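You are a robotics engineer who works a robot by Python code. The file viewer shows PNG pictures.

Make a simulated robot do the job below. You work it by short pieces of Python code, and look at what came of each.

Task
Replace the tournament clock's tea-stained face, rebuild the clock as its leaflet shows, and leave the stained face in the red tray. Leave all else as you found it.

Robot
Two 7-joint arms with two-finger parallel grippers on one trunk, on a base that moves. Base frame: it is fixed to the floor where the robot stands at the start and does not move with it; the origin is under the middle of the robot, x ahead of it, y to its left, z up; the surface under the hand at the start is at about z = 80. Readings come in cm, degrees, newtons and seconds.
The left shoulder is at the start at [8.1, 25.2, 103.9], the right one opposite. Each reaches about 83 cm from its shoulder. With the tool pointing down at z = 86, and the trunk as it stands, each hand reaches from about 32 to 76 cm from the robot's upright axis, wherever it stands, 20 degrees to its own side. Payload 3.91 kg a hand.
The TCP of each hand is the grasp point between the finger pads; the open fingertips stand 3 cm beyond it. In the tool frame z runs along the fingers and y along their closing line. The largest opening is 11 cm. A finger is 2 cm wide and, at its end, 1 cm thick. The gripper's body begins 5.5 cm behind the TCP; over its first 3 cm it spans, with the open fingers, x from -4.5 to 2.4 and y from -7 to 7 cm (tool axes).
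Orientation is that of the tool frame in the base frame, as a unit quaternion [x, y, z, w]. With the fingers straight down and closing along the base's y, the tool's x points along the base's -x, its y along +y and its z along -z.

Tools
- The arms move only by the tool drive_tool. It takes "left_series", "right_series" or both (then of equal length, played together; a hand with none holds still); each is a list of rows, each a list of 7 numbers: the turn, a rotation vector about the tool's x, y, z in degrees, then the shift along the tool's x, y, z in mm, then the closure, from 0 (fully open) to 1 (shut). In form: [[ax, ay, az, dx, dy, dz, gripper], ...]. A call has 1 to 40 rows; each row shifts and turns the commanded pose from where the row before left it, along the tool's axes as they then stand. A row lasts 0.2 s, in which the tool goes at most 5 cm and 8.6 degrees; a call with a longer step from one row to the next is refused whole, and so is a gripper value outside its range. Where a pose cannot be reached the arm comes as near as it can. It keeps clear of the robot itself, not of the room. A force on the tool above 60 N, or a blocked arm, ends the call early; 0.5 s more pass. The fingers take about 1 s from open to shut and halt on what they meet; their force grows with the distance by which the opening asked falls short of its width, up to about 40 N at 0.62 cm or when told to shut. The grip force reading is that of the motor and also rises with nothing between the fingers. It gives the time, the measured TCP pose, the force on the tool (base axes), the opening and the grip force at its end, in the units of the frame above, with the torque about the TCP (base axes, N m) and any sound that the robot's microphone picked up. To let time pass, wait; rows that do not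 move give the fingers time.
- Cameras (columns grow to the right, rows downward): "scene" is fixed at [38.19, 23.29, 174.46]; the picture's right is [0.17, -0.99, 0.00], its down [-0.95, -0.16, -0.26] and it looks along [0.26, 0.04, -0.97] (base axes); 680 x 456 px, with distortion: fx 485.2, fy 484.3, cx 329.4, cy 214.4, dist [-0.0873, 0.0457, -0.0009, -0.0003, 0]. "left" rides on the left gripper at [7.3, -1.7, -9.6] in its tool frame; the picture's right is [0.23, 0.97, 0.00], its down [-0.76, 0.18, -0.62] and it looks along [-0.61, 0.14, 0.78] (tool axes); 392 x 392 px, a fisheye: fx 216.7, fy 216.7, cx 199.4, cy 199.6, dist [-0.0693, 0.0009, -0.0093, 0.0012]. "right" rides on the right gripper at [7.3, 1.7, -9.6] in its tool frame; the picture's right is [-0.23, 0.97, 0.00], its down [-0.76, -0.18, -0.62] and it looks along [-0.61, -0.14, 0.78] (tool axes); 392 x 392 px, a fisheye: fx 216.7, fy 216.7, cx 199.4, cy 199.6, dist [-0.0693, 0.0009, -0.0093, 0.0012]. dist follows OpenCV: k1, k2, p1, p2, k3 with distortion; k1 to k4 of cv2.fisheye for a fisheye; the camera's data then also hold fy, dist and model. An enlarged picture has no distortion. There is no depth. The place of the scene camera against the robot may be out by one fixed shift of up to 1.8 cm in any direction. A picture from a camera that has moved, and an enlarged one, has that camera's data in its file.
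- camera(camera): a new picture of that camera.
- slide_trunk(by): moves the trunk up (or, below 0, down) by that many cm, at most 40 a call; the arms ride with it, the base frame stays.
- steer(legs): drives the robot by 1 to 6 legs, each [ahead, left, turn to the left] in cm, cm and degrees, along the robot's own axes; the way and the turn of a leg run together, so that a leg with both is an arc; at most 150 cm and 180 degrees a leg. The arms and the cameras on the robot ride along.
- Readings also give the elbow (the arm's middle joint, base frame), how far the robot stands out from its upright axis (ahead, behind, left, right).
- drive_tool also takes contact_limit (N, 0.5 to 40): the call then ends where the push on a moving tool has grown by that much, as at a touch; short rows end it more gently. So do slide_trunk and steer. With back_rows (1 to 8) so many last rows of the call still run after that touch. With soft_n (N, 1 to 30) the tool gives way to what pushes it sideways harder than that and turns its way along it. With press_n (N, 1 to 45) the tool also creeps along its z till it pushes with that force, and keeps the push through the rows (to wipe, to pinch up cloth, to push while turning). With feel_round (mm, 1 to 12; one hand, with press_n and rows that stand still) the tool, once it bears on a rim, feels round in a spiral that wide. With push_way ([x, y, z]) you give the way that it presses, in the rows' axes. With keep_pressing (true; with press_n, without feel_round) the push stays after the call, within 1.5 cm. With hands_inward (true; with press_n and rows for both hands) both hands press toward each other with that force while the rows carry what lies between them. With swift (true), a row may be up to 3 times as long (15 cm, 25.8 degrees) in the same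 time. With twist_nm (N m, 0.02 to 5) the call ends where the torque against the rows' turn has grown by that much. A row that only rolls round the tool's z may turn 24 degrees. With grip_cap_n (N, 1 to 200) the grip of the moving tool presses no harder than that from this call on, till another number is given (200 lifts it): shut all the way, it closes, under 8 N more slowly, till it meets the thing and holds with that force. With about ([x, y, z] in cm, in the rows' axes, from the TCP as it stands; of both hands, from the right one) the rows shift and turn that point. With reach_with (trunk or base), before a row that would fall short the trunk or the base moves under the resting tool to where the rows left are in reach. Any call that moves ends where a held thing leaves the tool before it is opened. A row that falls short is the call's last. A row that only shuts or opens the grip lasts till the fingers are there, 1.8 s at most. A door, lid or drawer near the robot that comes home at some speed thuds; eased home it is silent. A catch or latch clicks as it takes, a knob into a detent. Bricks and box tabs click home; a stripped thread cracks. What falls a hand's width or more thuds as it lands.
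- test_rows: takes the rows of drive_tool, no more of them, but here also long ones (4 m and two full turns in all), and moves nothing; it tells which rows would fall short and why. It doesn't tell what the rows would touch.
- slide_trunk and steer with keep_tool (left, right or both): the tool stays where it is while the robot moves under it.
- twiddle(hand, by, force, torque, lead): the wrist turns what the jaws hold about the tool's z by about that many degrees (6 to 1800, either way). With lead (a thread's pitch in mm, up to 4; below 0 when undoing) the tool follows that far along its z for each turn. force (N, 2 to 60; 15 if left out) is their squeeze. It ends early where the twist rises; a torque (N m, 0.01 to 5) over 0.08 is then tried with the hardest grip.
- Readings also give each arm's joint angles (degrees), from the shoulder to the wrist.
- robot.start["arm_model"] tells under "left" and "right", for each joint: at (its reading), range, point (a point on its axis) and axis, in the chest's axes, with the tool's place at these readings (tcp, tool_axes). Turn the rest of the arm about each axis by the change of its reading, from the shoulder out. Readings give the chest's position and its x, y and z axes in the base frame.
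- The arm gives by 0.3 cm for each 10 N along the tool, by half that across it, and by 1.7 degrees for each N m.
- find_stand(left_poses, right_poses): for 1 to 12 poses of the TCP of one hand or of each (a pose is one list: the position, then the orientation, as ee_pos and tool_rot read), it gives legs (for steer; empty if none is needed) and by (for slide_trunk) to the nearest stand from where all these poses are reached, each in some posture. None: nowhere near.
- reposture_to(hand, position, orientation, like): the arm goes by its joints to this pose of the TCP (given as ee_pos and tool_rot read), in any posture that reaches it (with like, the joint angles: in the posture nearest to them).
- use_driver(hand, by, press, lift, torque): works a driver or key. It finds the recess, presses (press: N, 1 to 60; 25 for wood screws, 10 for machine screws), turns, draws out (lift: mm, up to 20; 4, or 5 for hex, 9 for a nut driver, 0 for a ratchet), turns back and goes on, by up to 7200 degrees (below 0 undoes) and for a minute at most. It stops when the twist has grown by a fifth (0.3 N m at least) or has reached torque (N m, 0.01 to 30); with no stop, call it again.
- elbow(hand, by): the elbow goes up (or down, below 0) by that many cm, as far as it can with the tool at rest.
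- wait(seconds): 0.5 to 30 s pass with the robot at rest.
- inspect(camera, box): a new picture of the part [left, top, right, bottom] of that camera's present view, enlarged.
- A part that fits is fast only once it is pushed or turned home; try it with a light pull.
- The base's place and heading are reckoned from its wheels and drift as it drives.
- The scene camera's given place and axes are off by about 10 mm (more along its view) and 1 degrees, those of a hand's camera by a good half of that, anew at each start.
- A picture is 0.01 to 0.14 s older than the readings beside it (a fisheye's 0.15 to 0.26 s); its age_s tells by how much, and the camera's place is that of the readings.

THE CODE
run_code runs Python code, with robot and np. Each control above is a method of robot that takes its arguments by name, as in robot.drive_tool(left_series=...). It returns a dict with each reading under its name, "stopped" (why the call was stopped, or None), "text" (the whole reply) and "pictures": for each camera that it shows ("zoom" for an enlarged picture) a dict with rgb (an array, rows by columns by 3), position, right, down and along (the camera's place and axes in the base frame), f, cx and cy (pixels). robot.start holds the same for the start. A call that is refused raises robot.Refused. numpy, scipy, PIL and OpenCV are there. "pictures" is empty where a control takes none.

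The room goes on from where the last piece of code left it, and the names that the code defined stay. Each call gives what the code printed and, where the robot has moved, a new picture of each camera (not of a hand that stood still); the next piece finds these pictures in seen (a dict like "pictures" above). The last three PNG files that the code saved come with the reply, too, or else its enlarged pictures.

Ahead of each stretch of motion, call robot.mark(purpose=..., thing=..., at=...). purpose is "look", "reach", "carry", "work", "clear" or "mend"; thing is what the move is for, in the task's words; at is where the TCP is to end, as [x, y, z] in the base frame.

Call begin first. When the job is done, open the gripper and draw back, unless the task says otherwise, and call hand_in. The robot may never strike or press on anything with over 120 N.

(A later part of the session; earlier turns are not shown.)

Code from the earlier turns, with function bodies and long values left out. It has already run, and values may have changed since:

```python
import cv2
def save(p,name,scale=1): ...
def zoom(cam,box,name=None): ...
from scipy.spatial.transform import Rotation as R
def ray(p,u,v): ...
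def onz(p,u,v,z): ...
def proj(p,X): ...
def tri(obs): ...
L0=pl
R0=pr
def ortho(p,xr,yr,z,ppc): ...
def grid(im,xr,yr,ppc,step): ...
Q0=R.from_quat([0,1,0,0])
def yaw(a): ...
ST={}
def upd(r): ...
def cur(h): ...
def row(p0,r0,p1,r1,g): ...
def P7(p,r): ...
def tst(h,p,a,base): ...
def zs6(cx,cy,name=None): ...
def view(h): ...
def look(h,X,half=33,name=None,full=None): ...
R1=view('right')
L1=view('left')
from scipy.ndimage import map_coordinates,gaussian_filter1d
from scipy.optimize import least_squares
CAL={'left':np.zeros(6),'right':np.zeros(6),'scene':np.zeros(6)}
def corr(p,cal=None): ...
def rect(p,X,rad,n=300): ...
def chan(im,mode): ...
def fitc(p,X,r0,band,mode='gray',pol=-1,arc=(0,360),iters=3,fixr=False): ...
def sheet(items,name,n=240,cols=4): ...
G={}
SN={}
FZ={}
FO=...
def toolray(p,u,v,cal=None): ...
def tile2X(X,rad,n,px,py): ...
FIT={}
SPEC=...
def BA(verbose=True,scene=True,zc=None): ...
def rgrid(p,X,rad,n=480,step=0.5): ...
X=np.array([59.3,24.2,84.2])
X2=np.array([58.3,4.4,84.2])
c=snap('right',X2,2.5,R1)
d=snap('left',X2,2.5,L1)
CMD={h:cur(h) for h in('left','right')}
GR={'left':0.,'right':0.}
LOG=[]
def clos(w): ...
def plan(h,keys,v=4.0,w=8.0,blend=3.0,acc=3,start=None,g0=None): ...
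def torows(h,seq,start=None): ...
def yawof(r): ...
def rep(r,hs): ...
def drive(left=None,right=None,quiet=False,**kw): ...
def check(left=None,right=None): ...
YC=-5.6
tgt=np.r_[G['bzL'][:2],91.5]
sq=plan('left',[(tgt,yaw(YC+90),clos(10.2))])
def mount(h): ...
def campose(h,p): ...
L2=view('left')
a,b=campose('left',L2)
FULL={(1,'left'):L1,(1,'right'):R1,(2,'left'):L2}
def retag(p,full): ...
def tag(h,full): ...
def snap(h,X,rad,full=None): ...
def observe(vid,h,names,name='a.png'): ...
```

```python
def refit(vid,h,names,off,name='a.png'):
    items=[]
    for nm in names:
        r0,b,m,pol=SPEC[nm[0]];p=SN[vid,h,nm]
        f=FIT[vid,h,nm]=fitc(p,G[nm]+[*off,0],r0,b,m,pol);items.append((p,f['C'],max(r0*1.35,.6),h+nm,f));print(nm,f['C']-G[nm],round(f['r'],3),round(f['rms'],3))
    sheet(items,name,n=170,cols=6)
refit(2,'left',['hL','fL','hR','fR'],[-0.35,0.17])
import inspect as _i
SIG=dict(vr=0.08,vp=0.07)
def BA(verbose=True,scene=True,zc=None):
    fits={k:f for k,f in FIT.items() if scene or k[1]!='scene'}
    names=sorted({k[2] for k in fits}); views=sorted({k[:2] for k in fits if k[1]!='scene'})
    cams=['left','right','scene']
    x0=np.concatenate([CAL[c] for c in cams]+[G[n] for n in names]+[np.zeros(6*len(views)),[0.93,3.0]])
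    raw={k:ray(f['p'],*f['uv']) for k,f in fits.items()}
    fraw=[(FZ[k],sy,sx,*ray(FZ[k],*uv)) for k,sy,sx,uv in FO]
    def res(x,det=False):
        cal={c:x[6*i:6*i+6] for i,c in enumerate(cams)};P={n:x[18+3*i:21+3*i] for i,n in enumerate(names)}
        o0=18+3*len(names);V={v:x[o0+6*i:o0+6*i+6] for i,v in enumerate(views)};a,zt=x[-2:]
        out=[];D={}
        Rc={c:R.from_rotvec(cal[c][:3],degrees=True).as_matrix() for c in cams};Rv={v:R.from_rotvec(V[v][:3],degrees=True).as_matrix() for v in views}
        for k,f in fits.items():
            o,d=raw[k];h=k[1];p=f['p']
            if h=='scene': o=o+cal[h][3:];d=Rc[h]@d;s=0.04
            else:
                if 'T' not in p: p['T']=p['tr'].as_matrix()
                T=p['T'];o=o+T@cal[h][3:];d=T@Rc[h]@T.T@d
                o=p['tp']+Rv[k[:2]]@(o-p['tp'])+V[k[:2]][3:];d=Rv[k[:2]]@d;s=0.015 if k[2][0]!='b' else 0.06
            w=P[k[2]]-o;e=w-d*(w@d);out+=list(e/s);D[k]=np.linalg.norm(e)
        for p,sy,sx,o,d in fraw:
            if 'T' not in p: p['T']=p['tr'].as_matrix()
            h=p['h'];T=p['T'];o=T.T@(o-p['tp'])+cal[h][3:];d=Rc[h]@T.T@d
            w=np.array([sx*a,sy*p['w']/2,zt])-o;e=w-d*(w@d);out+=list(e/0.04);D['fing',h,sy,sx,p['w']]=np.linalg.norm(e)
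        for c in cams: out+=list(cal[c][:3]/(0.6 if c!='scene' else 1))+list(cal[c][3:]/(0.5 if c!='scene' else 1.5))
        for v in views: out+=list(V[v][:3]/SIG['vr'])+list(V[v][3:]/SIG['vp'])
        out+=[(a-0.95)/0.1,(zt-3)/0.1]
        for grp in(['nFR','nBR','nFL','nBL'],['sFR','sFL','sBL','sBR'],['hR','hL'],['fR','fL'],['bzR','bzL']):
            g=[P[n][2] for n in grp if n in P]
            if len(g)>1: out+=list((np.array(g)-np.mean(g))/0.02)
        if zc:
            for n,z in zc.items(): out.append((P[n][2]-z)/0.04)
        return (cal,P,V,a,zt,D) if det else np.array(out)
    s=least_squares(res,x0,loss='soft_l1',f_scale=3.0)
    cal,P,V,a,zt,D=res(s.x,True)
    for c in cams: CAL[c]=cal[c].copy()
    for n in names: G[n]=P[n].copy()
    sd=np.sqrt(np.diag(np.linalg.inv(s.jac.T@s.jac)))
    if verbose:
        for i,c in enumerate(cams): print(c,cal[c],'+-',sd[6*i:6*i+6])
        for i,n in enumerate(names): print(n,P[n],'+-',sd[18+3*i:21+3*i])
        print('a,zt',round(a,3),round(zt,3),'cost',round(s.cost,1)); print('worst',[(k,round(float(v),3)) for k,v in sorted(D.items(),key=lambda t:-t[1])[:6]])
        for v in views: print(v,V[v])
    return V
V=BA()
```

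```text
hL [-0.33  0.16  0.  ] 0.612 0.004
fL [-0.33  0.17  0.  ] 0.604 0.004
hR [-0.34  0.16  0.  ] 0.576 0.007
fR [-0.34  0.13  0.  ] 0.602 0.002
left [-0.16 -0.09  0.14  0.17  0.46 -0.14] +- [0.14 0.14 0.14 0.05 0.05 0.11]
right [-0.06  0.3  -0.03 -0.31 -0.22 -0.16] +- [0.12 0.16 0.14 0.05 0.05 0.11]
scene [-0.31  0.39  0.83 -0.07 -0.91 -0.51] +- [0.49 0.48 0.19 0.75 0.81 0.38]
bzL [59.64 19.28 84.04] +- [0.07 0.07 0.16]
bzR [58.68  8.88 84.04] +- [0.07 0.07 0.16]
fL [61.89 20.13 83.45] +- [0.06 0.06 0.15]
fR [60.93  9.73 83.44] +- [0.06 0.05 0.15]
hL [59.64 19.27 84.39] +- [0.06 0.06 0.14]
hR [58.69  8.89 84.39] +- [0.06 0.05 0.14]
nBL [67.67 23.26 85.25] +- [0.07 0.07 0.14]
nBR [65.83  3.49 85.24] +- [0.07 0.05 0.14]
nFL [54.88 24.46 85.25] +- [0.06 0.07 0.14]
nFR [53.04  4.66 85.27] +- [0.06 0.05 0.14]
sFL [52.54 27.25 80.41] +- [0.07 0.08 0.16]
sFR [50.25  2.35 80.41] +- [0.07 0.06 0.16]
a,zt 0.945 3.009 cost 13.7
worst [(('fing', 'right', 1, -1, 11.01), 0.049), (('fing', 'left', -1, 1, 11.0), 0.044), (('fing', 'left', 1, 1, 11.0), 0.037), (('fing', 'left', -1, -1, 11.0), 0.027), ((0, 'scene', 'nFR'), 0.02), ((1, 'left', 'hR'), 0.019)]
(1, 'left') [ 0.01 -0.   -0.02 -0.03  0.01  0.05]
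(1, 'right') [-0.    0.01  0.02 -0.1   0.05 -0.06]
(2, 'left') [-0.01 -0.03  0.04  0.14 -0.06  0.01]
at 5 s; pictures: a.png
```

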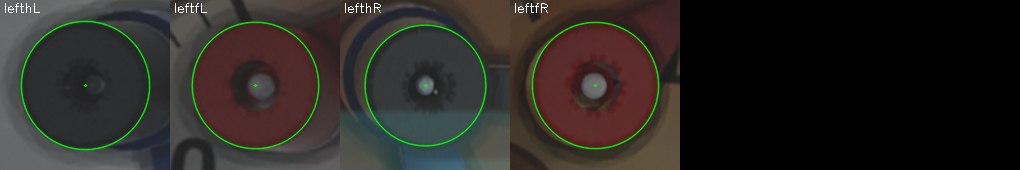

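```python
def truepose(h,vid,V):
    tp,tr=campose(h,FULL[vid,h]);v=V[vid,h]
    return tp+v[3:],R.from_rotvec(v[:3],degrees=True)*tr
CMD['left']=truepose('left',2,V);print(CMD['left'][0],yawof(CMD['left'][1]))
def downseq(h,p,r,zfast,zend,step=0.08,g=None,v=0.5):
    g=GR[h] if g is None else g
    s=plan(h,[(np.r_[p[:2],zfast],r,g)],v=v,acc=0)
    z=zfast
    while z>zend+1e-6: z=max(z-step,zend);s.append((np.r_[p[:2],z],r,g))
    return s
def resync(h,n=None):
    """commanded pose after a stop: mean of the reading and the camera's place"""
    a,b=campose(h,view(h));p,q=cur(h)
    return (a+p)/2,R.concatenate([b,q]).mean()
sq=downseq('left',G['hL'],yaw(YC+90),86.95,86.2)
r=drive(left=sq,contact_limit=2.5)
print(r['text'][-400:]);print(resync('left')[0])
```

```text
[60.01 19.26 91.24] [84.69 -0.09  0.05]
left pos [59.41 19.13 87.13] yaw/tilt [84.16 -0.01  0.16] meas-cmd [-0.23 -0.14  0.93] [ 0.16 -0.01 -0.24] F [0.0, 0.2, 0.2] T [0.03, -0.02, 0.01] w 10.18 gf 0.1 elb [50.79, 48.8, 108.23]
t 8.5 stopped: stopped in row 14 (left hand): the force on the tool changed by as much as was asked; the commanded pose now lies on the row's line, as far along as the tool got out [48.5, 31.5, 53.5, 42.3] ["left joints allow a turn about the tool's z of: [150.0, -190.0]", "stopped in row 14 (left hand): the force on the tool changed by as much as was asked; the commanded pose now lies on the row's line, as far along as the tool got"]
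avel left (down, up): [-30.7, 20.8]
robot x, y, heading: [17.29, 2.17, -0.2]
stands out: [48.5, 31.5, 53.5, 42.3]
chest position: [23.78, 1.88, 105.59]
chest axes: [[0.8363, -0.0025, -0.5483], [0.003, 1.0, 0.0], [0.5483, -0.0016, 0.8363]]
stopped in row 14 (left hand): the force on the tool changed by as much as was asked; the commanded pose now lies on the row's line, as far along as the tool got
[59.43 19.16 87.04]
at 8 s; pictures: scene, left
```

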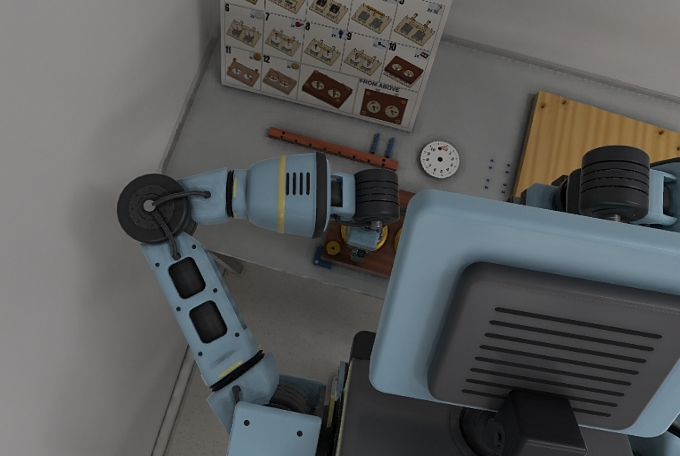

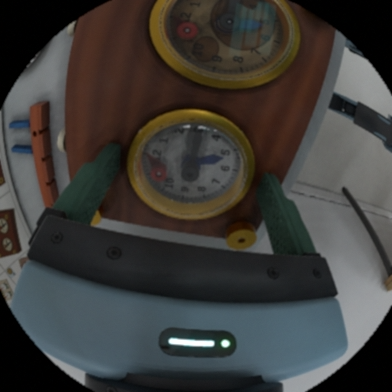

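```python
READ={}
def observe(vid,h,names,name='a.png',off=None):
    full=FULL[vid,h]=view(h);READ[vid,h]=cur(h);items=[]
    for nm in names:
        r0,b,m,pol=SPEC[nm[0]];p=SN[vid,h,nm]=snap(h,G[nm],max(r0*1.25,1.3),full)
        best=None
        for dx in(-.2,0,.2):
            for dy in(-.2,0,.2):
                f=fitc(p,G[nm]+[dx,dy,0],r0,b,m,pol);sc=f['rms']+0.2*abs(f['r']-r0)+0.02*(1-len(f['E'])/120)
                if best is None or sc<best[0]: best=(sc,f)
        f=FIT[vid,h,nm]=best[1];items.append((p,f['C'],max(r0*1.35,.6),h+nm,f));print(nm,f['C']-G[nm],round(f['r'],3),round(f['rms'],3))
    sheet(items,name,n=170,cols=6)
observe(3,'left',['hL','fL','hR','fR','nFL','bzL'])
V=BA()
print(truepose('left',3,V)[0],campose('left',FULL[3,'left'])[0],cur('left')[0])
f0=zoom('left',[85,130,145,190]);f1=zoom('left',[240,155,300,215]);save(np.hstack([f0['rgb'],f1['rgb']]),'b.png',1.3)
```

```text
hL [-0.11  0.08  0.  ] 0.613 0.004
fL [-0.09  0.09  0.  ] 0.606 0.002
hR [-0.12  0.04  0.  ] 0.58 0.007
fR [-0.09  0.02  0.  ] 0.603 0.002
nFL [-0.15  0.14  0.  ] 1.284 0.011
bzL [-0.1  0.1  0. ] 4.468 0.007
left [-0.16 -0.06  0.12  0.17  0.45 -0.15] +- [0.13 0.13 0.14 0.04 0.05 0.11]
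right [-0.07  0.32 -0.05 -0.31 -0.22 -0.17] +- [0.12 0.15 0.14 0.05 0.05 0.11]
scene [-0.32  0.39  0.84 -0.07 -0.91 -0.59] +- [0.49 0.48 0.19 0.75 0.81 0.38]
bzL [59.6  19.27 84.11] +- [0.05 0.07 0.15]
bzR [58.64  8.89 84.11] +- [0.07 0.06 0.15]
fL [61.84 20.12 83.52] +- [0.05 0.05 0.13]
fR [60.89  9.74 83.51] +- [0.05 0.04 0.13]
hL [59.6  19.26 84.46] +- [0.05 0.05 0.13]
hR [58.66  8.9  84.46] +- [0.05 0.04 0.13]
nBL [67.61 23.25 85.32] +- [0.06 0.06 0.13]
nBR [65.78  3.51 85.31] +- [0.06 0.05 0.13]
nFL [54.84 24.44 85.32] +- [0.05 0.06 0.13]
nFR [53.01  4.67 85.34] +- [0.05 0.05 0.13]
sFL [52.51 27.23 80.49] +- [0.06 0.07 0.14]
sFR [50.22  2.37 80.49] +- [0.06 0.06 0.14]
a,zt 0.945 3.01 cost 15.6
worst [(('fing', 'right', 1, -1, 11.01), 0.051), (('fing', 'left', -1, 1, 11.0), 0.051), (('fing', 'left', 1, 1, 11.0), 0.041), (('fing', 'left', -1, -1, 11.0), 0.032), ((0, 'scene', 'nFR'), 0.021), ((1, 'left', 'hR'), 0.02)]
(1, 'left') [ 0.    0.   -0.02 -0.05  0.    0.06]
(1, 'right') [-0.    0.02  0.02 -0.11  0.08 -0.06]
(2, 'left') [ 0.   -0.03  0.04  0.09 -0.05  0.04]
(3, 'left') [-0.01 -0.01  0.    0.06 -0.03 -0.04]
[59.5  19.16 86.92] [59.44 19.18 86.96] [59.41 19.13 87.13]
at 8 s; pictures: a.png, b.png
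```

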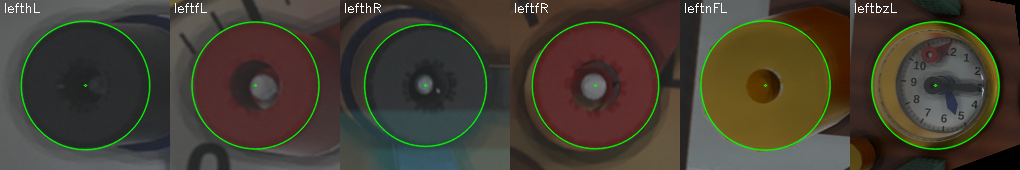

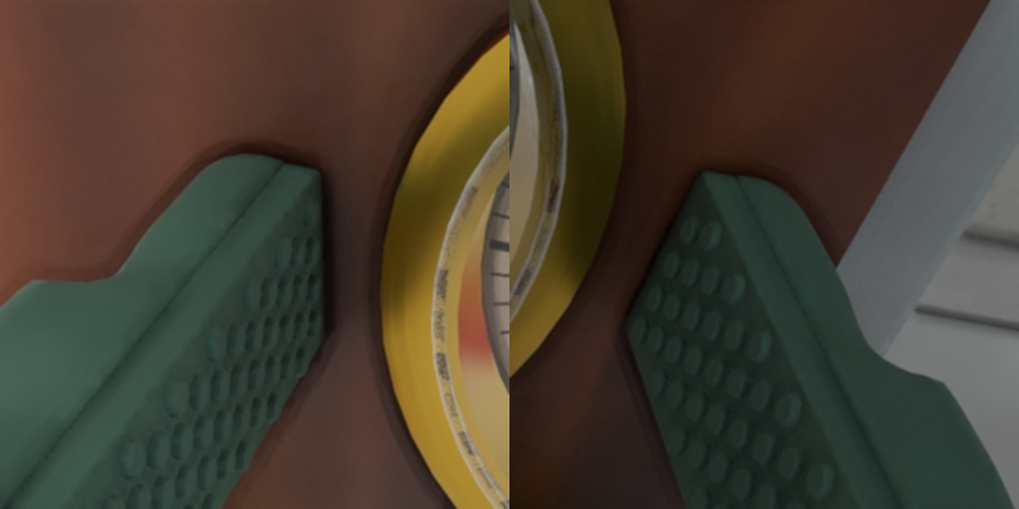

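```python
VV=V
_corr=corr
def corrv(p,vid):
    """picture with the adjusted pose of its view"""
    q=dict(corr(p));v=VV[vid,p['h']];dR=R.from_rotvec(v[:3],degrees=True)
    q['position']=p['tp']+dR.apply(q['position']-p['tp'])+v[3:]
    for k in('right','down','along'): q[k]=dR.apply(q[k])
    return q
X=np.array([59.3,24.2,83.6])
s3=corrv(snap('left',X,2.5),3)
b1=corrv(b if isinstance(b,dict) else dict(SN[1,'left','bzL']),1)
save(np.hstack([rgrid(corrv(tag('left',L1),1),X,2),rgrid(s3,X,2)]),'a.png')
def edge(p,A,B,band=0.5,mode='red',pol=0):
    A=np.array(A,float);B=np.array(B,float);t=(B-A)/np.linalg.norm(B-A);n=np.array([-t[1],t[0],0]);o=np.linspace(-band,band,81)
    P=A+np.linspace(0,1,30)[:,None,None]*(B-A)+o[None,:,None]*n
    uv=proj(corr(p),P.reshape(-1,3));pr=map_coordinates(chan(p['rgb'],mode),[uv[:,1],uv[:,0]],order=1,mode='nearest').reshape(30,81)
    g=gaussian_filter1d(pr.mean(0),1.5,order=1);g=g*pol if pol else abs(g);return (A+B)/2+n*o[g.argmax()]
for p in(corrv(tag('left',L1),1),corrv(tag('left',L2),2),s3,corrv(tag('right',R1),1)):
    E=edge(p,[58.3,25.95,83.6],[60.3,25.76,83.6]);print(E,'slope',round((E[1]-p['position'][1])/(p['position'][2]-83.6),3))
```

```text
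[59.3  25.87 83.6 ] slope 0.096
[59.3  25.88 83.6 ] slope 0.814
[59.31 25.98 83.6 ] slope 1.104
[59.3  25.89 83.6 ] slope 0.971
at 8 s; pictures: a.png
```

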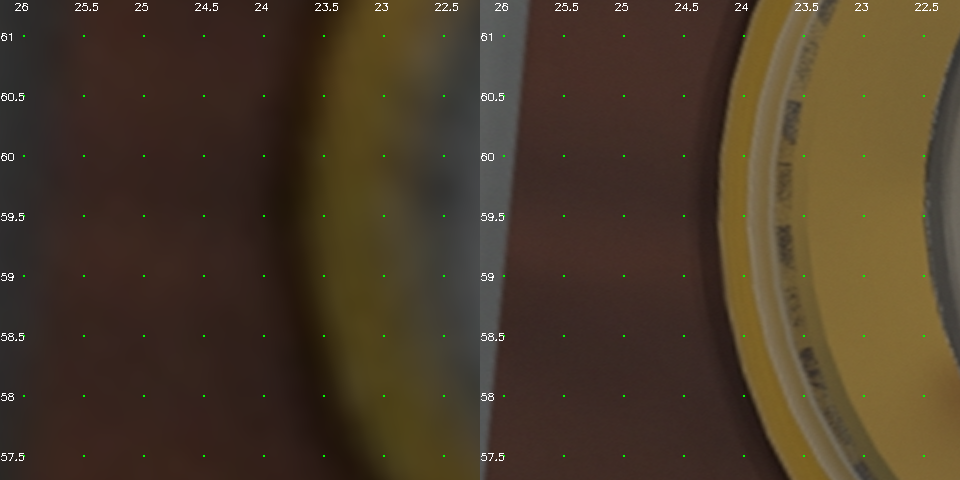

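```python
CMD['left']=truepose('left',3,V)
p0=CMD['left'][0]
sq=[(np.r_[G['hL'][:2] if i>0 else (G['hL'][:2]+p0[:2])/2,p0[2]-0.07*(i+1)],yaw(YC+90),GR['left']) for i in range(7)]
r=drive(left=sq,contact_limit=4)
print(resync('left')[0])
```

```text
left pos [59.46 19.25 87.03] yaw/tilt [84.57 -0.06 -0.41] meas-cmd [-0.14 -0.01  0.6 ] [-0.41 -0.06  0.17] F [0.4, -0.8, 0.3] T [0.02, 0.03, -0.01] w 10.18 gf 0.1 elb [50.62, 48.76, 108.44]
t 9.6 stopped: stopped in row 3 (left hand): the force on the tool changed by as much as was asked; the commanded pose now lies on the row's line, as far along as the tool got out [48.5, 31.5, 53.7, 42.3] ["left joints allow a turn about the tool's z of: [150.0, -190.0]", "stopped in row 3 (left hand): the force on the tool changed by as much as was asked; the commanded pose now lies on the row's line, as far along as the tool got"]
[59.47 19.31 86.99]
at 10 s; pictures: scene
```

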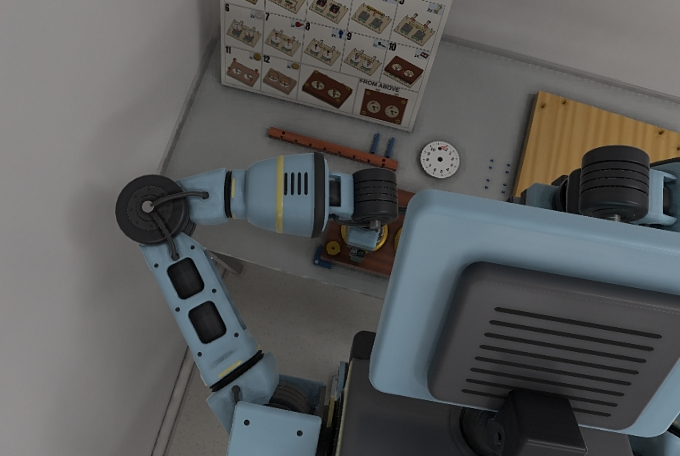

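```python
def grip(h,w=None,cap=None,n=1,quiet=False,**kw):
    g=1.0 if w is None else clos(w)
    if cap: kw['grip_cap_n']=cap
    return drive(**{h:[(CMD[h][0],CMD[h][1],g)]*n},quiet=quiet,**kw)
CMD['left']=(np.array([59.55,19.27,86.97]),yaw(YC+90))
robot.mark(purpose='work',thing='left bezel',at=[59.6,19.26,88.5])
r=grip('left',cap=25)
BZL_grasp=CMD['left']
p0=CMD['left'][0]
sq=[(p0+[0,0,0.12*(i+1)],CMD['left'][1],1.0) for i in range(7)]
r=drive(left=sq,contact_limit=16)
```

```text
left pos [59.45 19.3  87.04] yaw/tilt [84.49 -0.06 -0.41] meas-cmd [-0.1   0.03  0.07] [-0.41 -0.06  0.09] F [-0.1, 0.2, 0.3] T [0.0, 0.0, 0.02] w 8.74 gf 22.2 elb [50.82, 49.0, 108.08]
t 10.6 stopped: None out [48.2, 31.5, 53.8, 42.3] ["left joints allow a turn about the tool's z of: [150.0, -190.0]"]
left pos [59.45 19.41 87.9 ] yaw/tilt [84.49 -0.06 -0.41] meas-cmd [-0.1   0.14  0.09] [-0.41 -0.06  0.09] F [0.4, -0.2, -0.8] T [-0.06, 0.0, -0.01] w 8.7 gf 22.3 elb [50.25, 49.07, 108.55]
t 12.4 stopped: None out [48.2, 31.5, 53.8, 42.3] ["left joints allow a turn about the tool's z of: [150.0, -190.0]", 'heard: pop']
at 12 s; pictures: scene, left
```

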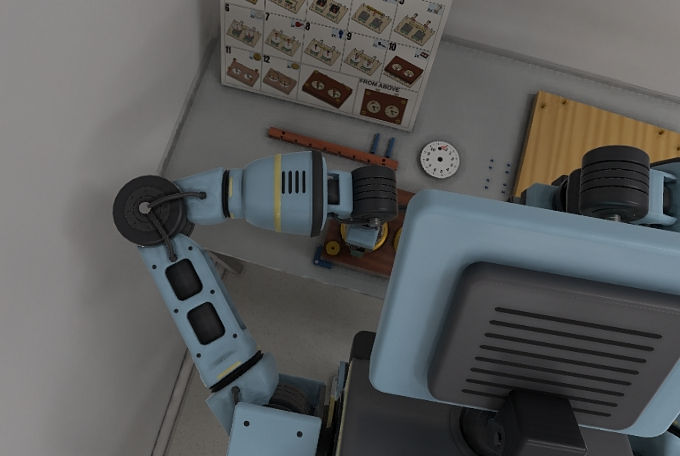

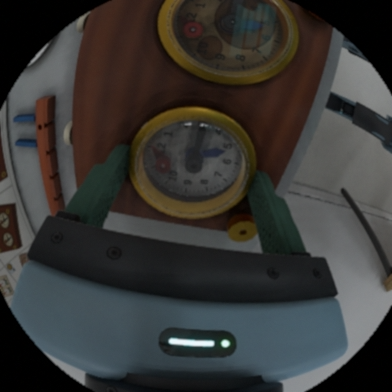

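```python
VV=V
o=grid(ortho(corrv(tag('left',L1),1),(48,88),(10,50),80.0,16),(48,88),(10,50),16,2);save(o,'a.png')
PK={'bzL':np.array([65.5,31.9])}
p0,r0=CMD['left']
sq=plan('left',[(np.r_[p0[:2],91.2],None,None),(np.r_[PK['bzL'],91.2],None,None),(np.r_[PK['bzL'],86.0],None,None)],v=3,blend=2.0)
if check(left=sq):
    robot.mark(purpose='carry',thing='left bezel',at=[*PK['bzL'],84])
    r=drive(left=sq)
zoom('left',[100,90,290,250],'b.png')
```

```text
test: every row is in reach
left pos [65.3  32.18 86.95] yaw/tilt [84.49  0.17 -0.15] meas-cmd [-0.2   0.28  0.95] [-0.15  0.17  0.09] F [0.1, -0.3, -0.1] T [0.01, -0.03, 0.03] w 4.77 gf 0.0 elb [44.39, 54.7, 107.14]
t 14.9 stopped: stopped in row 11 (left hand): the held thing left the tool; the commanded pose is now the measured one out [53.5, 31.5, 59.8, 42.3] ["left joints allow a turn about the tool's z of: [130.0, -210.0]", 'stopped in row 11 (left hand): the held thing left the tool; the commanded pose is now the measured one']
at 16 s; pictures: scene, left, a.png, b.png
```

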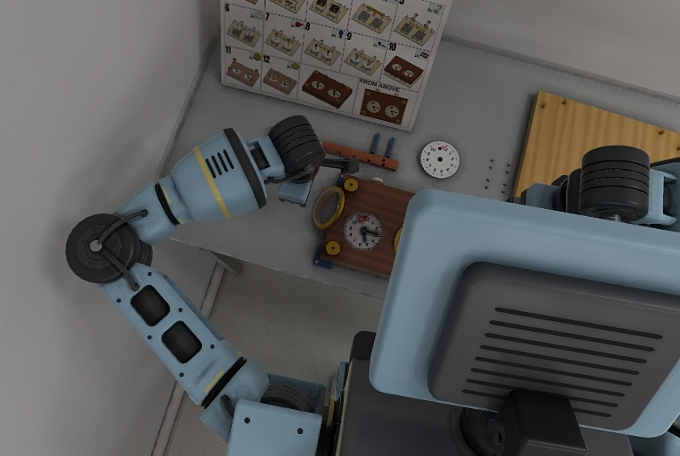

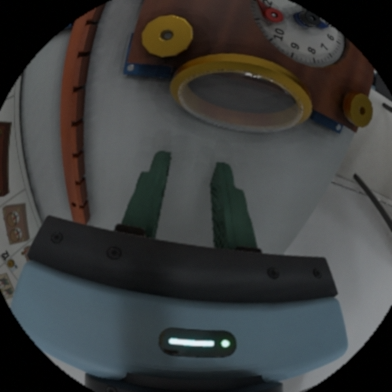

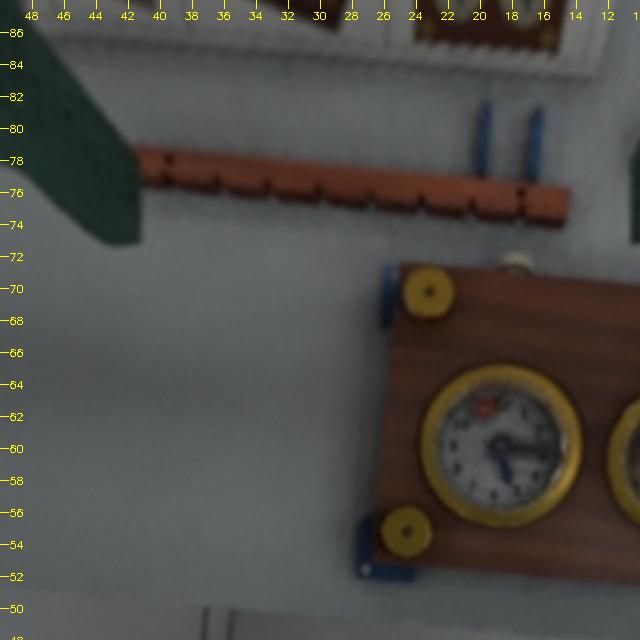

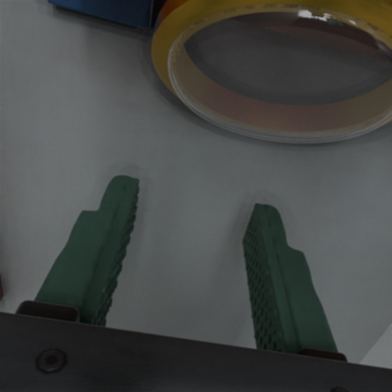

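```python
L4=FULL[4,'left']=view('left');READ[4,'left']=cur('left')
zA=zoom('left',[160,40,325,150],'a.png');save(zA,'a.png',2.2)
zS=zs6(332,208,'b.png')
zB=zoom('left',[165,55,235,125]);zC=zoom('left',[260,65,330,135]);save(np.hstack([zB['rgb'],zC['rgb']]),'c.png',1.3)
```

```text
at 16 s; pictures: a.png, b.png, c.png
```

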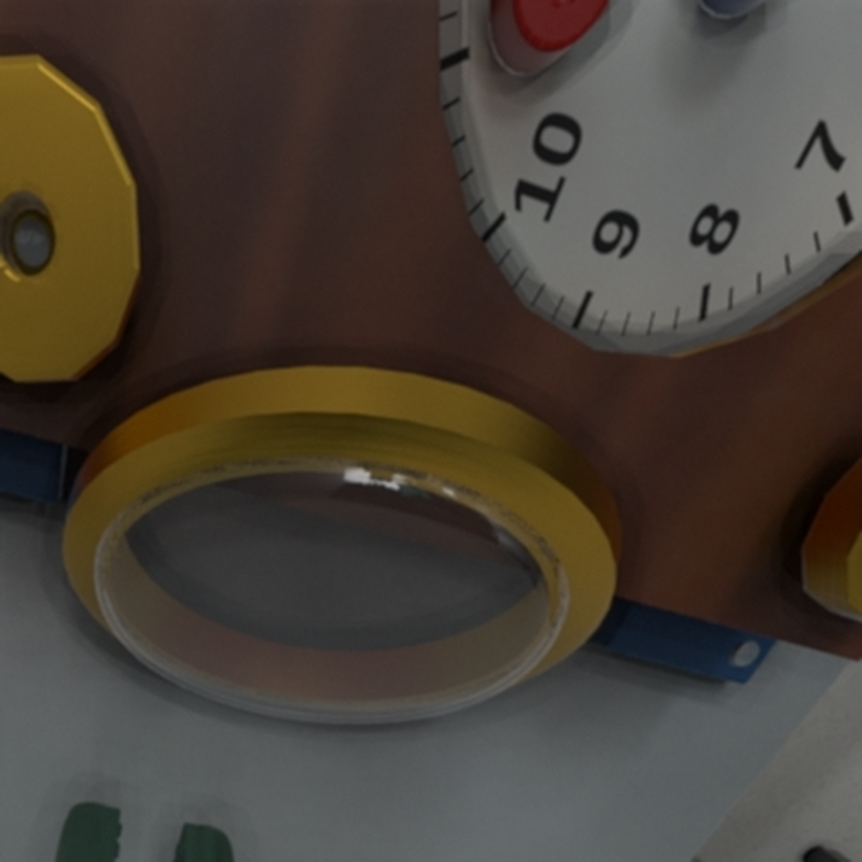

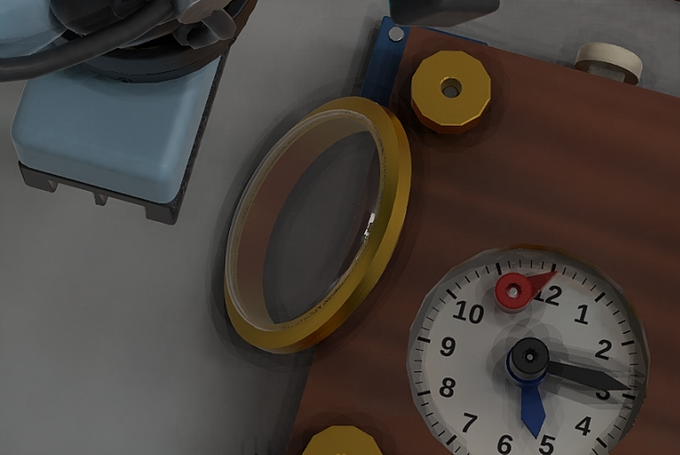

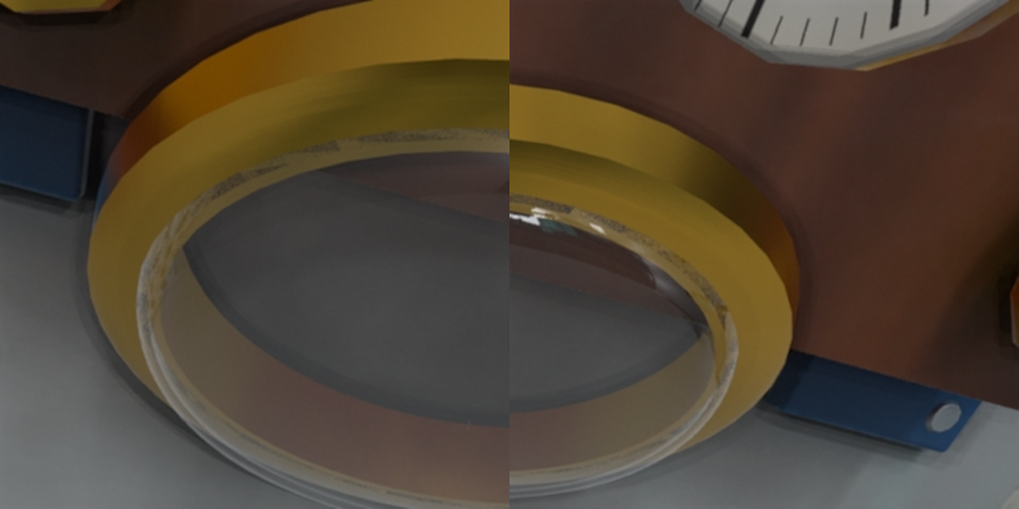

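```python
import os,glob
fs=sorted(glob.glob('*left*'));print(fs[-25:])
observe(4,'left',['nBL','nFL','fL','hL'],name='c.png')
```

```text
[]
nBL [0.13 0.12 0.  ] 1.283 0.009
nFL [0.03 0.11 0.  ] 1.274 0.011
fL [0.11 0.09 0.  ] 0.602 0.006
hL [0.09 0.09 0.  ] 0.611 0.007
at 16 s; pictures: c.png
```

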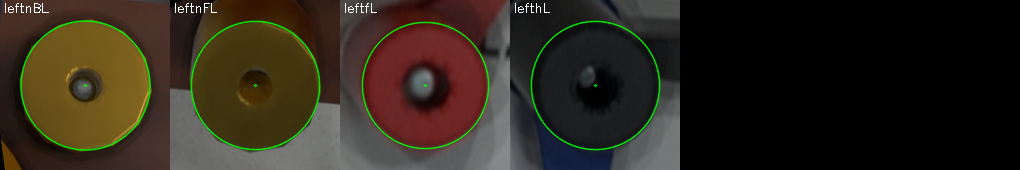

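```python
VV=V=BA()
pA=corrv(dict(zA,h='left',tp=campose('left',L4)[0],tr=campose('left',L4)[1]),4);pS=corr(dict(zS,h='scene'))
s=2.2
# picked points (picture pixels): flange lower edge, flange upper edge, glass edge
PT={'A':{'lo':np.array([(330,366),(420,374),(500,403),(560,442),(240,377),(160,406)])/s,
         'up':np.array([(325,411),(420,421),(500,446),(575,490),(612,550),(608,605),(575,648),(240,420),(150,448),(85,493),(63,548),(78,597)])/s},
    'S':{'lo':np.array([(411,160),(408,200),(392,248),(366,293)]),
         'up':np.array([(399,170),(392,215),(372,262),(345,303),(275,352),(240,335),(224,285),(345,97),(380,108)])}}
def circ(c,n,rad,h,N=360):
    n=n/np.linalg.norm(n);a=np.cross(n,[0,0,1.]);a=a/np.linalg.norm(a) if np.linalg.norm(a)>1e-6 else np.array([1.,0,0]);b=np.cross(n,a);t=np.linspace(0,2*np.pi,N)
    return c+n*h+rad*(np.outer(np.cos(t),a)+np.outer(np.sin(t),b))
def nvec(az,el): az,el=np.radians([az,el]);return np.array([np.cos(az)*np.sin(el),np.sin(az)*np.sin(el),np.cos(el)])
def rs(x):
    out=[]
    for k,p in(('A',pA),('S',pS)):
        for e,h in(('lo',0),('up',x[5])):
            uv=proj(p,circ(x[:3],nvec(x[3],x[4]),x[6],h,1500))
            out+=[np.linalg.norm(uv-q,axis=1).min() for q in PT[k][e]]
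    return np.array(out+[(x[6]-4.45)/0.01])
sol=least_squares(rs,[62.5,27,83.5,70,55,0.5,4.45],loss='soft_l1',diff_step=1e-3);print(sol.x,np.round(sol.fun,1))
BZ=sol.x
for p,nm,sc in((pA,'a.png',2.2),(pS,'b.png',1.4)):
    im=cv2.resize(p['rgb'],None,fx=sc,fy=sc,interpolation=cv2.INTER_CUBIC)
    for rad,h,col in((BZ[6],0,(0,255,0)),(BZ[6],BZ[5],(0,255,255)),(3.9,1.0,(255,0,0)),(3.7,-0.5,(255,0,255))):
        for q in proj(p,circ(BZ[:3],nvec(*BZ[3:5]),rad,h,90)): cv2.circle(im,(int((q[0]+.5)*sc),int((q[1]+.5)*sc)),1,col,-1)
    save(im,nm)
C=circ(BZ[:3],nvec(*BZ[3:5]),BZ[6],0);print(C[C[:,2].argmin()],C[C[:,2].argmax()])
```

```text
left [-0.11 -0.13  0.18  0.19  0.48 -0.14] +- [0.12 0.12 0.13 0.04 0.04 0.11]
right [-0.09  0.3  -0.02 -0.3  -0.22 -0.17] +- [0.12 0.15 0.13 0.05 0.05 0.11]
scene [-0.31  0.38  0.81 -0.09 -0.86 -0.46] +- [0.49 0.48 0.18 0.75 0.8  0.36]
bzL [59.62 19.31 84.09] +- [0.05 0.06 0.14]
bzR [58.66  8.91 84.09] +- [0.06 0.06 0.14]
fL [61.88 20.15 83.49] +- [0.04 0.04 0.12]
fR [60.91  9.76 83.49] +- [0.05 0.04 0.13]
hL [59.63 19.3  84.43] +- [0.04 0.04 0.12]
hR [58.68  8.92 84.43] +- [0.05 0.04 0.12]
nBL [67.65 23.29 85.3 ] +- [0.05 0.05 0.12]
nBR [65.81  3.51 85.29] +- [0.06 0.05 0.12]
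nFL [54.86 24.48 85.31] +- [0.04 0.05 0.12]
nFR [53.02  4.69 85.32] +- [0.05 0.05 0.12]
sFL [52.53 27.28 80.46] +- [0.05 0.06 0.13]
sFR [50.23  2.38 80.46] +- [0.06 0.06 0.13]
a,zt 0.946 3.011 cost 18.1
worst [(('fing', 'right', 1, -1, 11.01), 0.048), (('fing', 'left', -1, 1, 11.0), 0.045), (('fing', 'left', 1, 1, 11.0), 0.042), (('fing', 'left', -1, -1, 11.0), 0.028), (('fing', 'left', 1, -1, 11.0), 0.022), ((1, 'right', 'hR'), 0.02)]
(1, 'left') [ 0.02  0.01 -0.   -0.04  0.04  0.09]
(1, 'right') [ 0.    0.02  0.02 -0.11  0.07 -0.04]
(2, 'left') [-0.   -0.03  0.04  0.12 -0.03  0.05]
(3, 'left') [-0.   -0.01  0.01  0.09 -0.   -0.04]
(4, 'left') [ 0.   -0.01 -0.03 -0.06 -0.07 -0.05]
[62.68 26.94 83.17 77.53 49.55  0.49  4.45] [ 0.6  1.2  0.9  0.6  1.7  0.9  3.1  0.8  1.5  4.4  1.5  5.7 13.2  5.1  3.8  2.1  5.8  4.1  1.1  1.6  0.6  1.6  3.1  0.8  1.6  4.9  6.8 10.6 17.6  8.2  3.2
 -0.4]
[63.28 29.76 79.79] [62.04 24.13 86.56]
at 16 s; pictures: a.png, b.png
```

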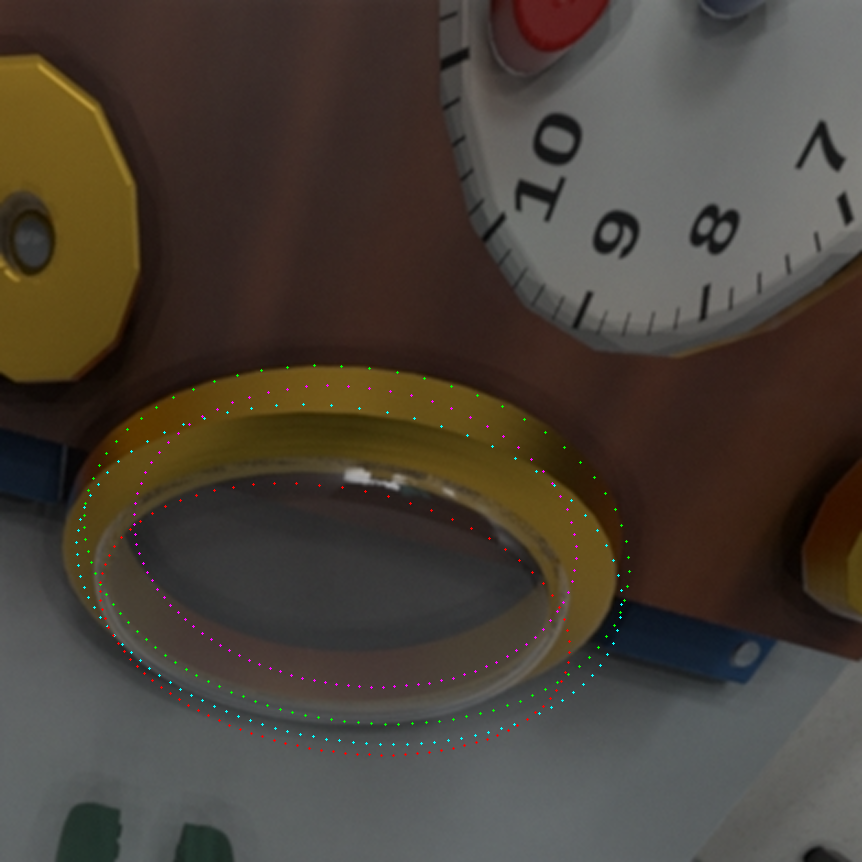

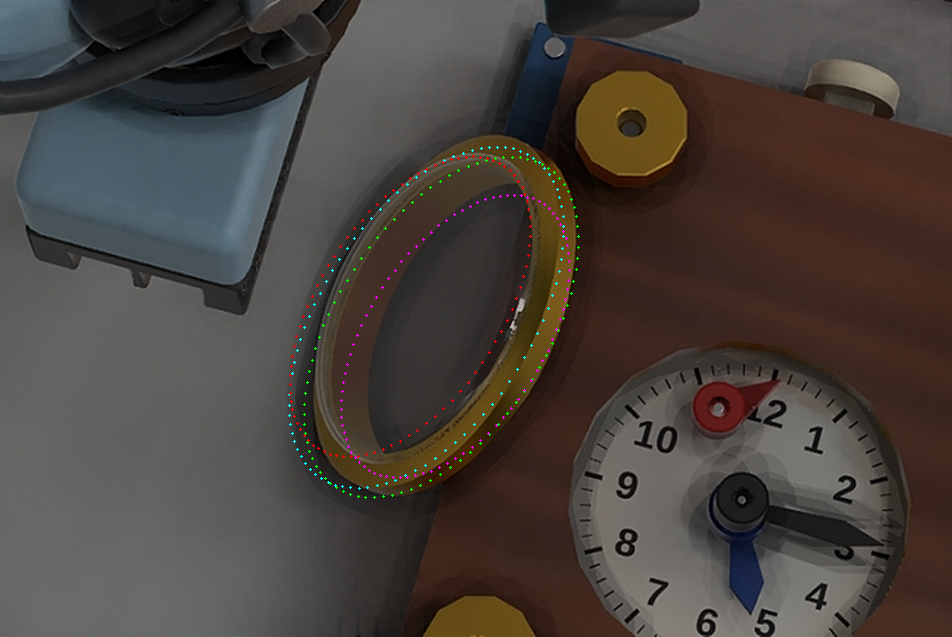

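```python
PT['A']['gl']=np.array([(320,459),(420,472),(500,505),(555,555),(568,605),(545,660),(470,705),(350,723),(230,705),(130,645),(95,570),(125,508),(220,468)])/s
PT['A']['sk']=np.array([(128,538),(165,588),(240,630),(340,650),(440,638),(510,610)])/s
PT['S']['sk']=np.array([(368,131),(320,155),(280,205),(264,265),(272,320)])
def rs(x):
    out=[];n=nvec(x[3],x[4])
    for k,p in(('A',pA),('S',pS)):
        for e,(rad,h) in dict(lo=(x[6],0),up=(x[6],x[5]),gl=(x[7],x[8]),sk=(x[9],x[10])).items():
            for q in PT[k].get(e,[]):
                o,d=ray(p,*q);c=x[:3]+n*h;X=o+d*((c-o)@n)/(d@n);out.append((np.linalg.norm(X-c)-rad)/0.04)
    return np.array(out+[(x[6]-4.45)/0.01])
sol=least_squares(rs,[62.7,27,83.4,77,55,0.5,4.45,3.9,1.0,3.7,-0.4],loss='soft_l1');print(sol.x,np.round(sol.fun,1))
BZ=sol.x
for p,nm,sc in((pA,'a.png',2.2),(pS,'b.png',1.4)):
    im=cv2.resize(p['rgb'],None,fx=sc,fy=sc,interpolation=cv2.INTER_CUBIC)
    for rad,h,col in((BZ[6],0,(0,255,0)),(BZ[6],BZ[5],(0,255,255)),(BZ[7],BZ[8],(255,0,0)),(BZ[9],BZ[10],(255,0,255))):
        for q in proj(p,circ(BZ[:3],nvec(*BZ[3:5]),rad,h,90)): cv2.circle(im,(int((q[0]+.5)*sc),int((q[1]+.5)*sc)),1,col,-1)
    save(im,nm)
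for rad,h in((BZ[6],0),(BZ[9],BZ[10])):
    C=circ(BZ[:3],nvec(*BZ[3:5]),rad,h);print(C[C[:,2].argmin()],C[C[:,2].argmax()])
```

```text
[62.9  26.79 83.24 84.14 50.85  0.46  4.38  3.92  0.67  3.73 -0.88] [ 1.2  1.5  0.3 -0.4  0.7  0.3 -0.5 -0.1  0.2  1.3  0.8 -0.2 -2.4 -1.3 -1.2  0.3  0.5 -1.6  0.3  0.7  0.4 -0.3 -1.6 -1.1 -0.1  1.4  1.3 -4.5 -2.1  1.   0.3
 -1.2 -1.2 -2.3 -0.5 -0.1  2.   0.1 -0.4 -1.4 -1.2 -1.8 -0.8 -0.9  1.   5.3 -0.6 -5.  -0.1 -1.   0.6  2.9  6.5  0.6 -1.3 -7. ]
[63.16 29.54 79.84] [62.6  24.04 86.63]
[63.05 28.45 79.79] [62.57 23.77 85.57]
at 16 s; pictures: a.png, b.png
```

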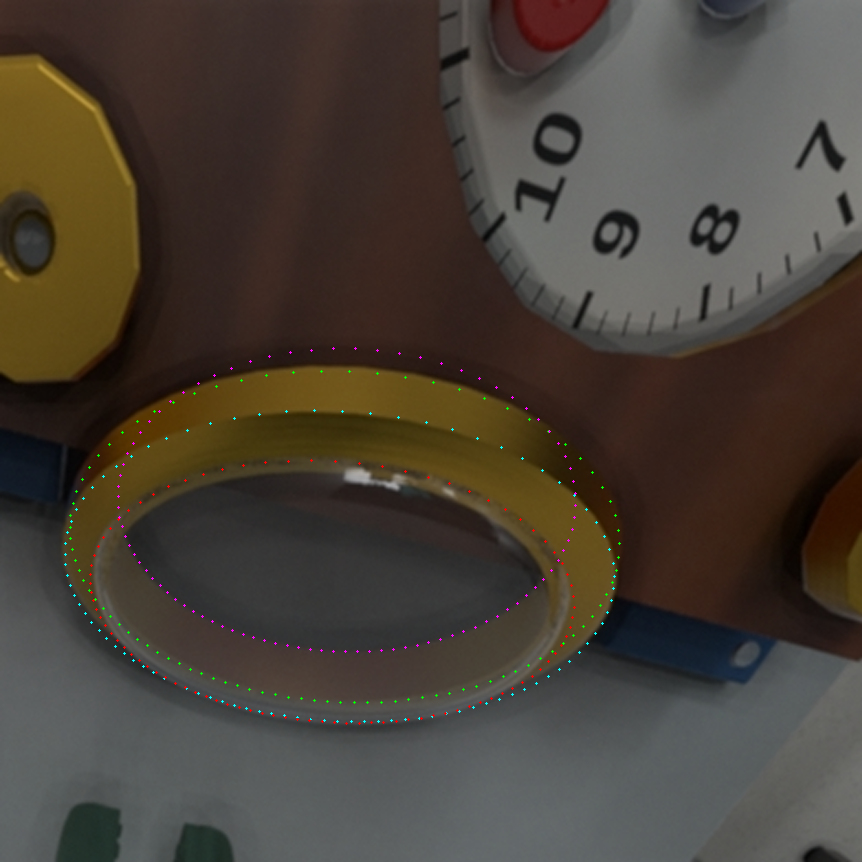

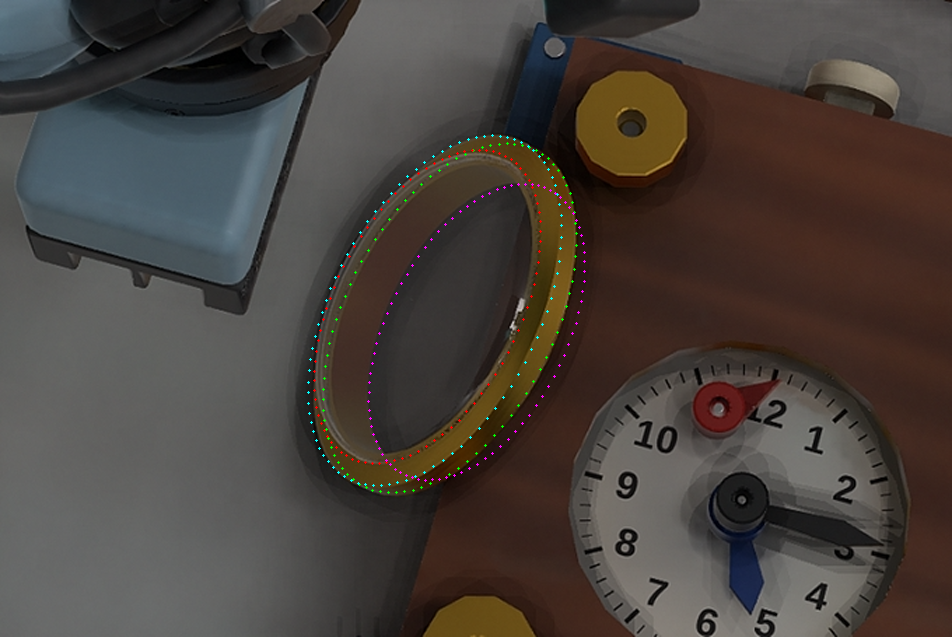

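```python
print(sorted(os.listdir('.'))[-8:])
for i,b in enumerate(([140,140,185,185],[200,152,245,197])):
    z=dict(zoom('left',b),h='left',w=ST['left_gripper_width']);retag(z,L4);FZ[4,'left',i]=z
def drawtool(p,pts,sc=1.3):
    im=cv2.resize(p['rgb'],None,fx=sc,fy=sc,interpolation=cv2.INTER_CUBIC);im=np.clip(im*1.8,0,255).astype(np.uint8)
    for q in np.atleast_2d(proj(corr(p),p['tp']+p['tr'].apply(pts))): cv2.circle(im,(int((q[0]+.5)*sc),int((q[1]+.5)*sc)),2,(255,0,0),-1)
    return im
w=ST['left_gripper_width']/2
save(np.hstack([drawtool(FZ[4,'left',i],[[sx*0.95,sy*(w+t),z] for sx in(1,-1) for t in(0,1) for z in(3,2.5,2) if not(sx<0 and t)]) for i,sy in((0,-1),(1,1))]),'a.png')
```

```text
['.new', '.shown', 'a.png', 'b.png', 'c.png', 'now.json', 'pics', 'printed.txt']
at 16 s; pictures: a.png
```

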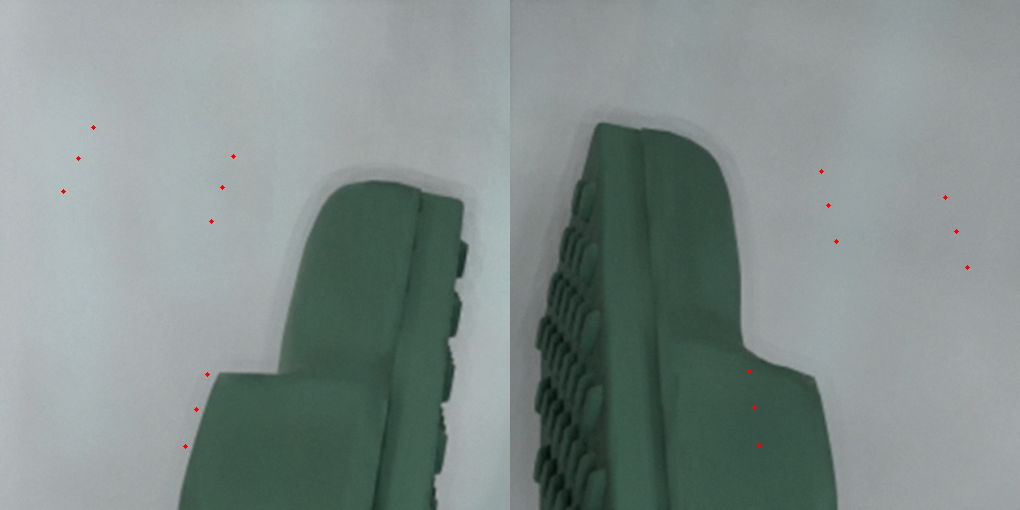

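```python
r=robot.camera(camera='left');print(r.keys());print(r['text'])
for i,sy,uv in((0,-1,(463/1.3,200/1.3)),(1,1,((598-510)/1.3,123/1.3))):
    o,d=toolray(FZ[4,'left',i],*uv);print(o+d*(3-o[2])/d[2],o+d*(0.95-o[0])/d[0])
```

```text
dict_keys(['stopped', 'text', 'taken', 'pictures'])
taken
[ 0.98 -0.7   3.  ] [ 0.95 -0.7   3.05]
[0.97 0.64 3.  ] [0.95 0.64 3.03]
at 16 s; pictures: none, as the robot has not moved
```

```python
CMD['left']=truepose('left',4,V);GR['left']=clos(1.34)
n=nvec(*BZ[3:5]);cB=BZ[:3]+n*0.23;az=BZ[3];u=np.array([np.cos(np.radians(az)),np.sin(np.radians(az)),0])
print(cB)
sq=plan('left',[(np.r_[(cB+u*4.6)[:2],86.1],yaw(az),clos(10.4))],acc=2)
robot.mark(purpose='mend',thing='left bezel',at=[*cB[:2],85.8])
r=drive(left=sq)
observe(5,'left',['nBL','nFL','fL','hL'],name='c.png')
zA2=dict(zoom('left',[120,40,290,190],'a.png'),h='left');retag(zA2,FULL[5,'left'])
VV=V=BA(False);print(V[5,'left'],truepose('left',5,V)[0])
p=corrv(zA2,5);sc=2.2;im=cv2.resize(p['rgb'],None,fx=sc,fy=sc,interpolation=cv2.INTER_CUBIC)
for rad,h,col in((BZ[6],0,(0,255,0)),(BZ[6],BZ[5],(0,255,255)),(BZ[7],BZ[8],(255,0,0))):
    for q in proj(p,circ(BZ[:3],n,rad,h,90)): cv2.circle(im,(int((q[0]+.5)*sc),int((q[1]+.5)*sc)),1,col,-1)
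save(im,'a.png')
```

```text
[62.92 26.97 83.38]
left pos [63.29 31.42 86.21] yaw/tilt [84.41  0.25 -0.07] meas-cmd [-0.1  -0.12  0.11] [-0.07  0.25  0.27] F [-0.3, 0.2, 0.1] T [0.01, 0.02, -0.01] w 10.43 gf 0.1 elb [43.48, 55.44, 106.35]
t 18.2 stopped: None out [52.4, 31.4, 60.2, 42.3] ["left joints allow a turn about the tool's z of: [130.0, -210.0]"]
nBL [-0.13  0.16  0.  ] 1.267 0.009
nFL [-0.05  0.15  0.  ] 1.261 0.01
fL [-0.1   0.18  0.  ] 0.599 0.002
hL [-0.08  0.18  0.  ] 0.602 0.006
[-0.01 -0.    0.01  0.07 -0.11  0.04] [63.42 31.56 86.09]
at 18 s; pictures: scene, left, c.png, a.png
```

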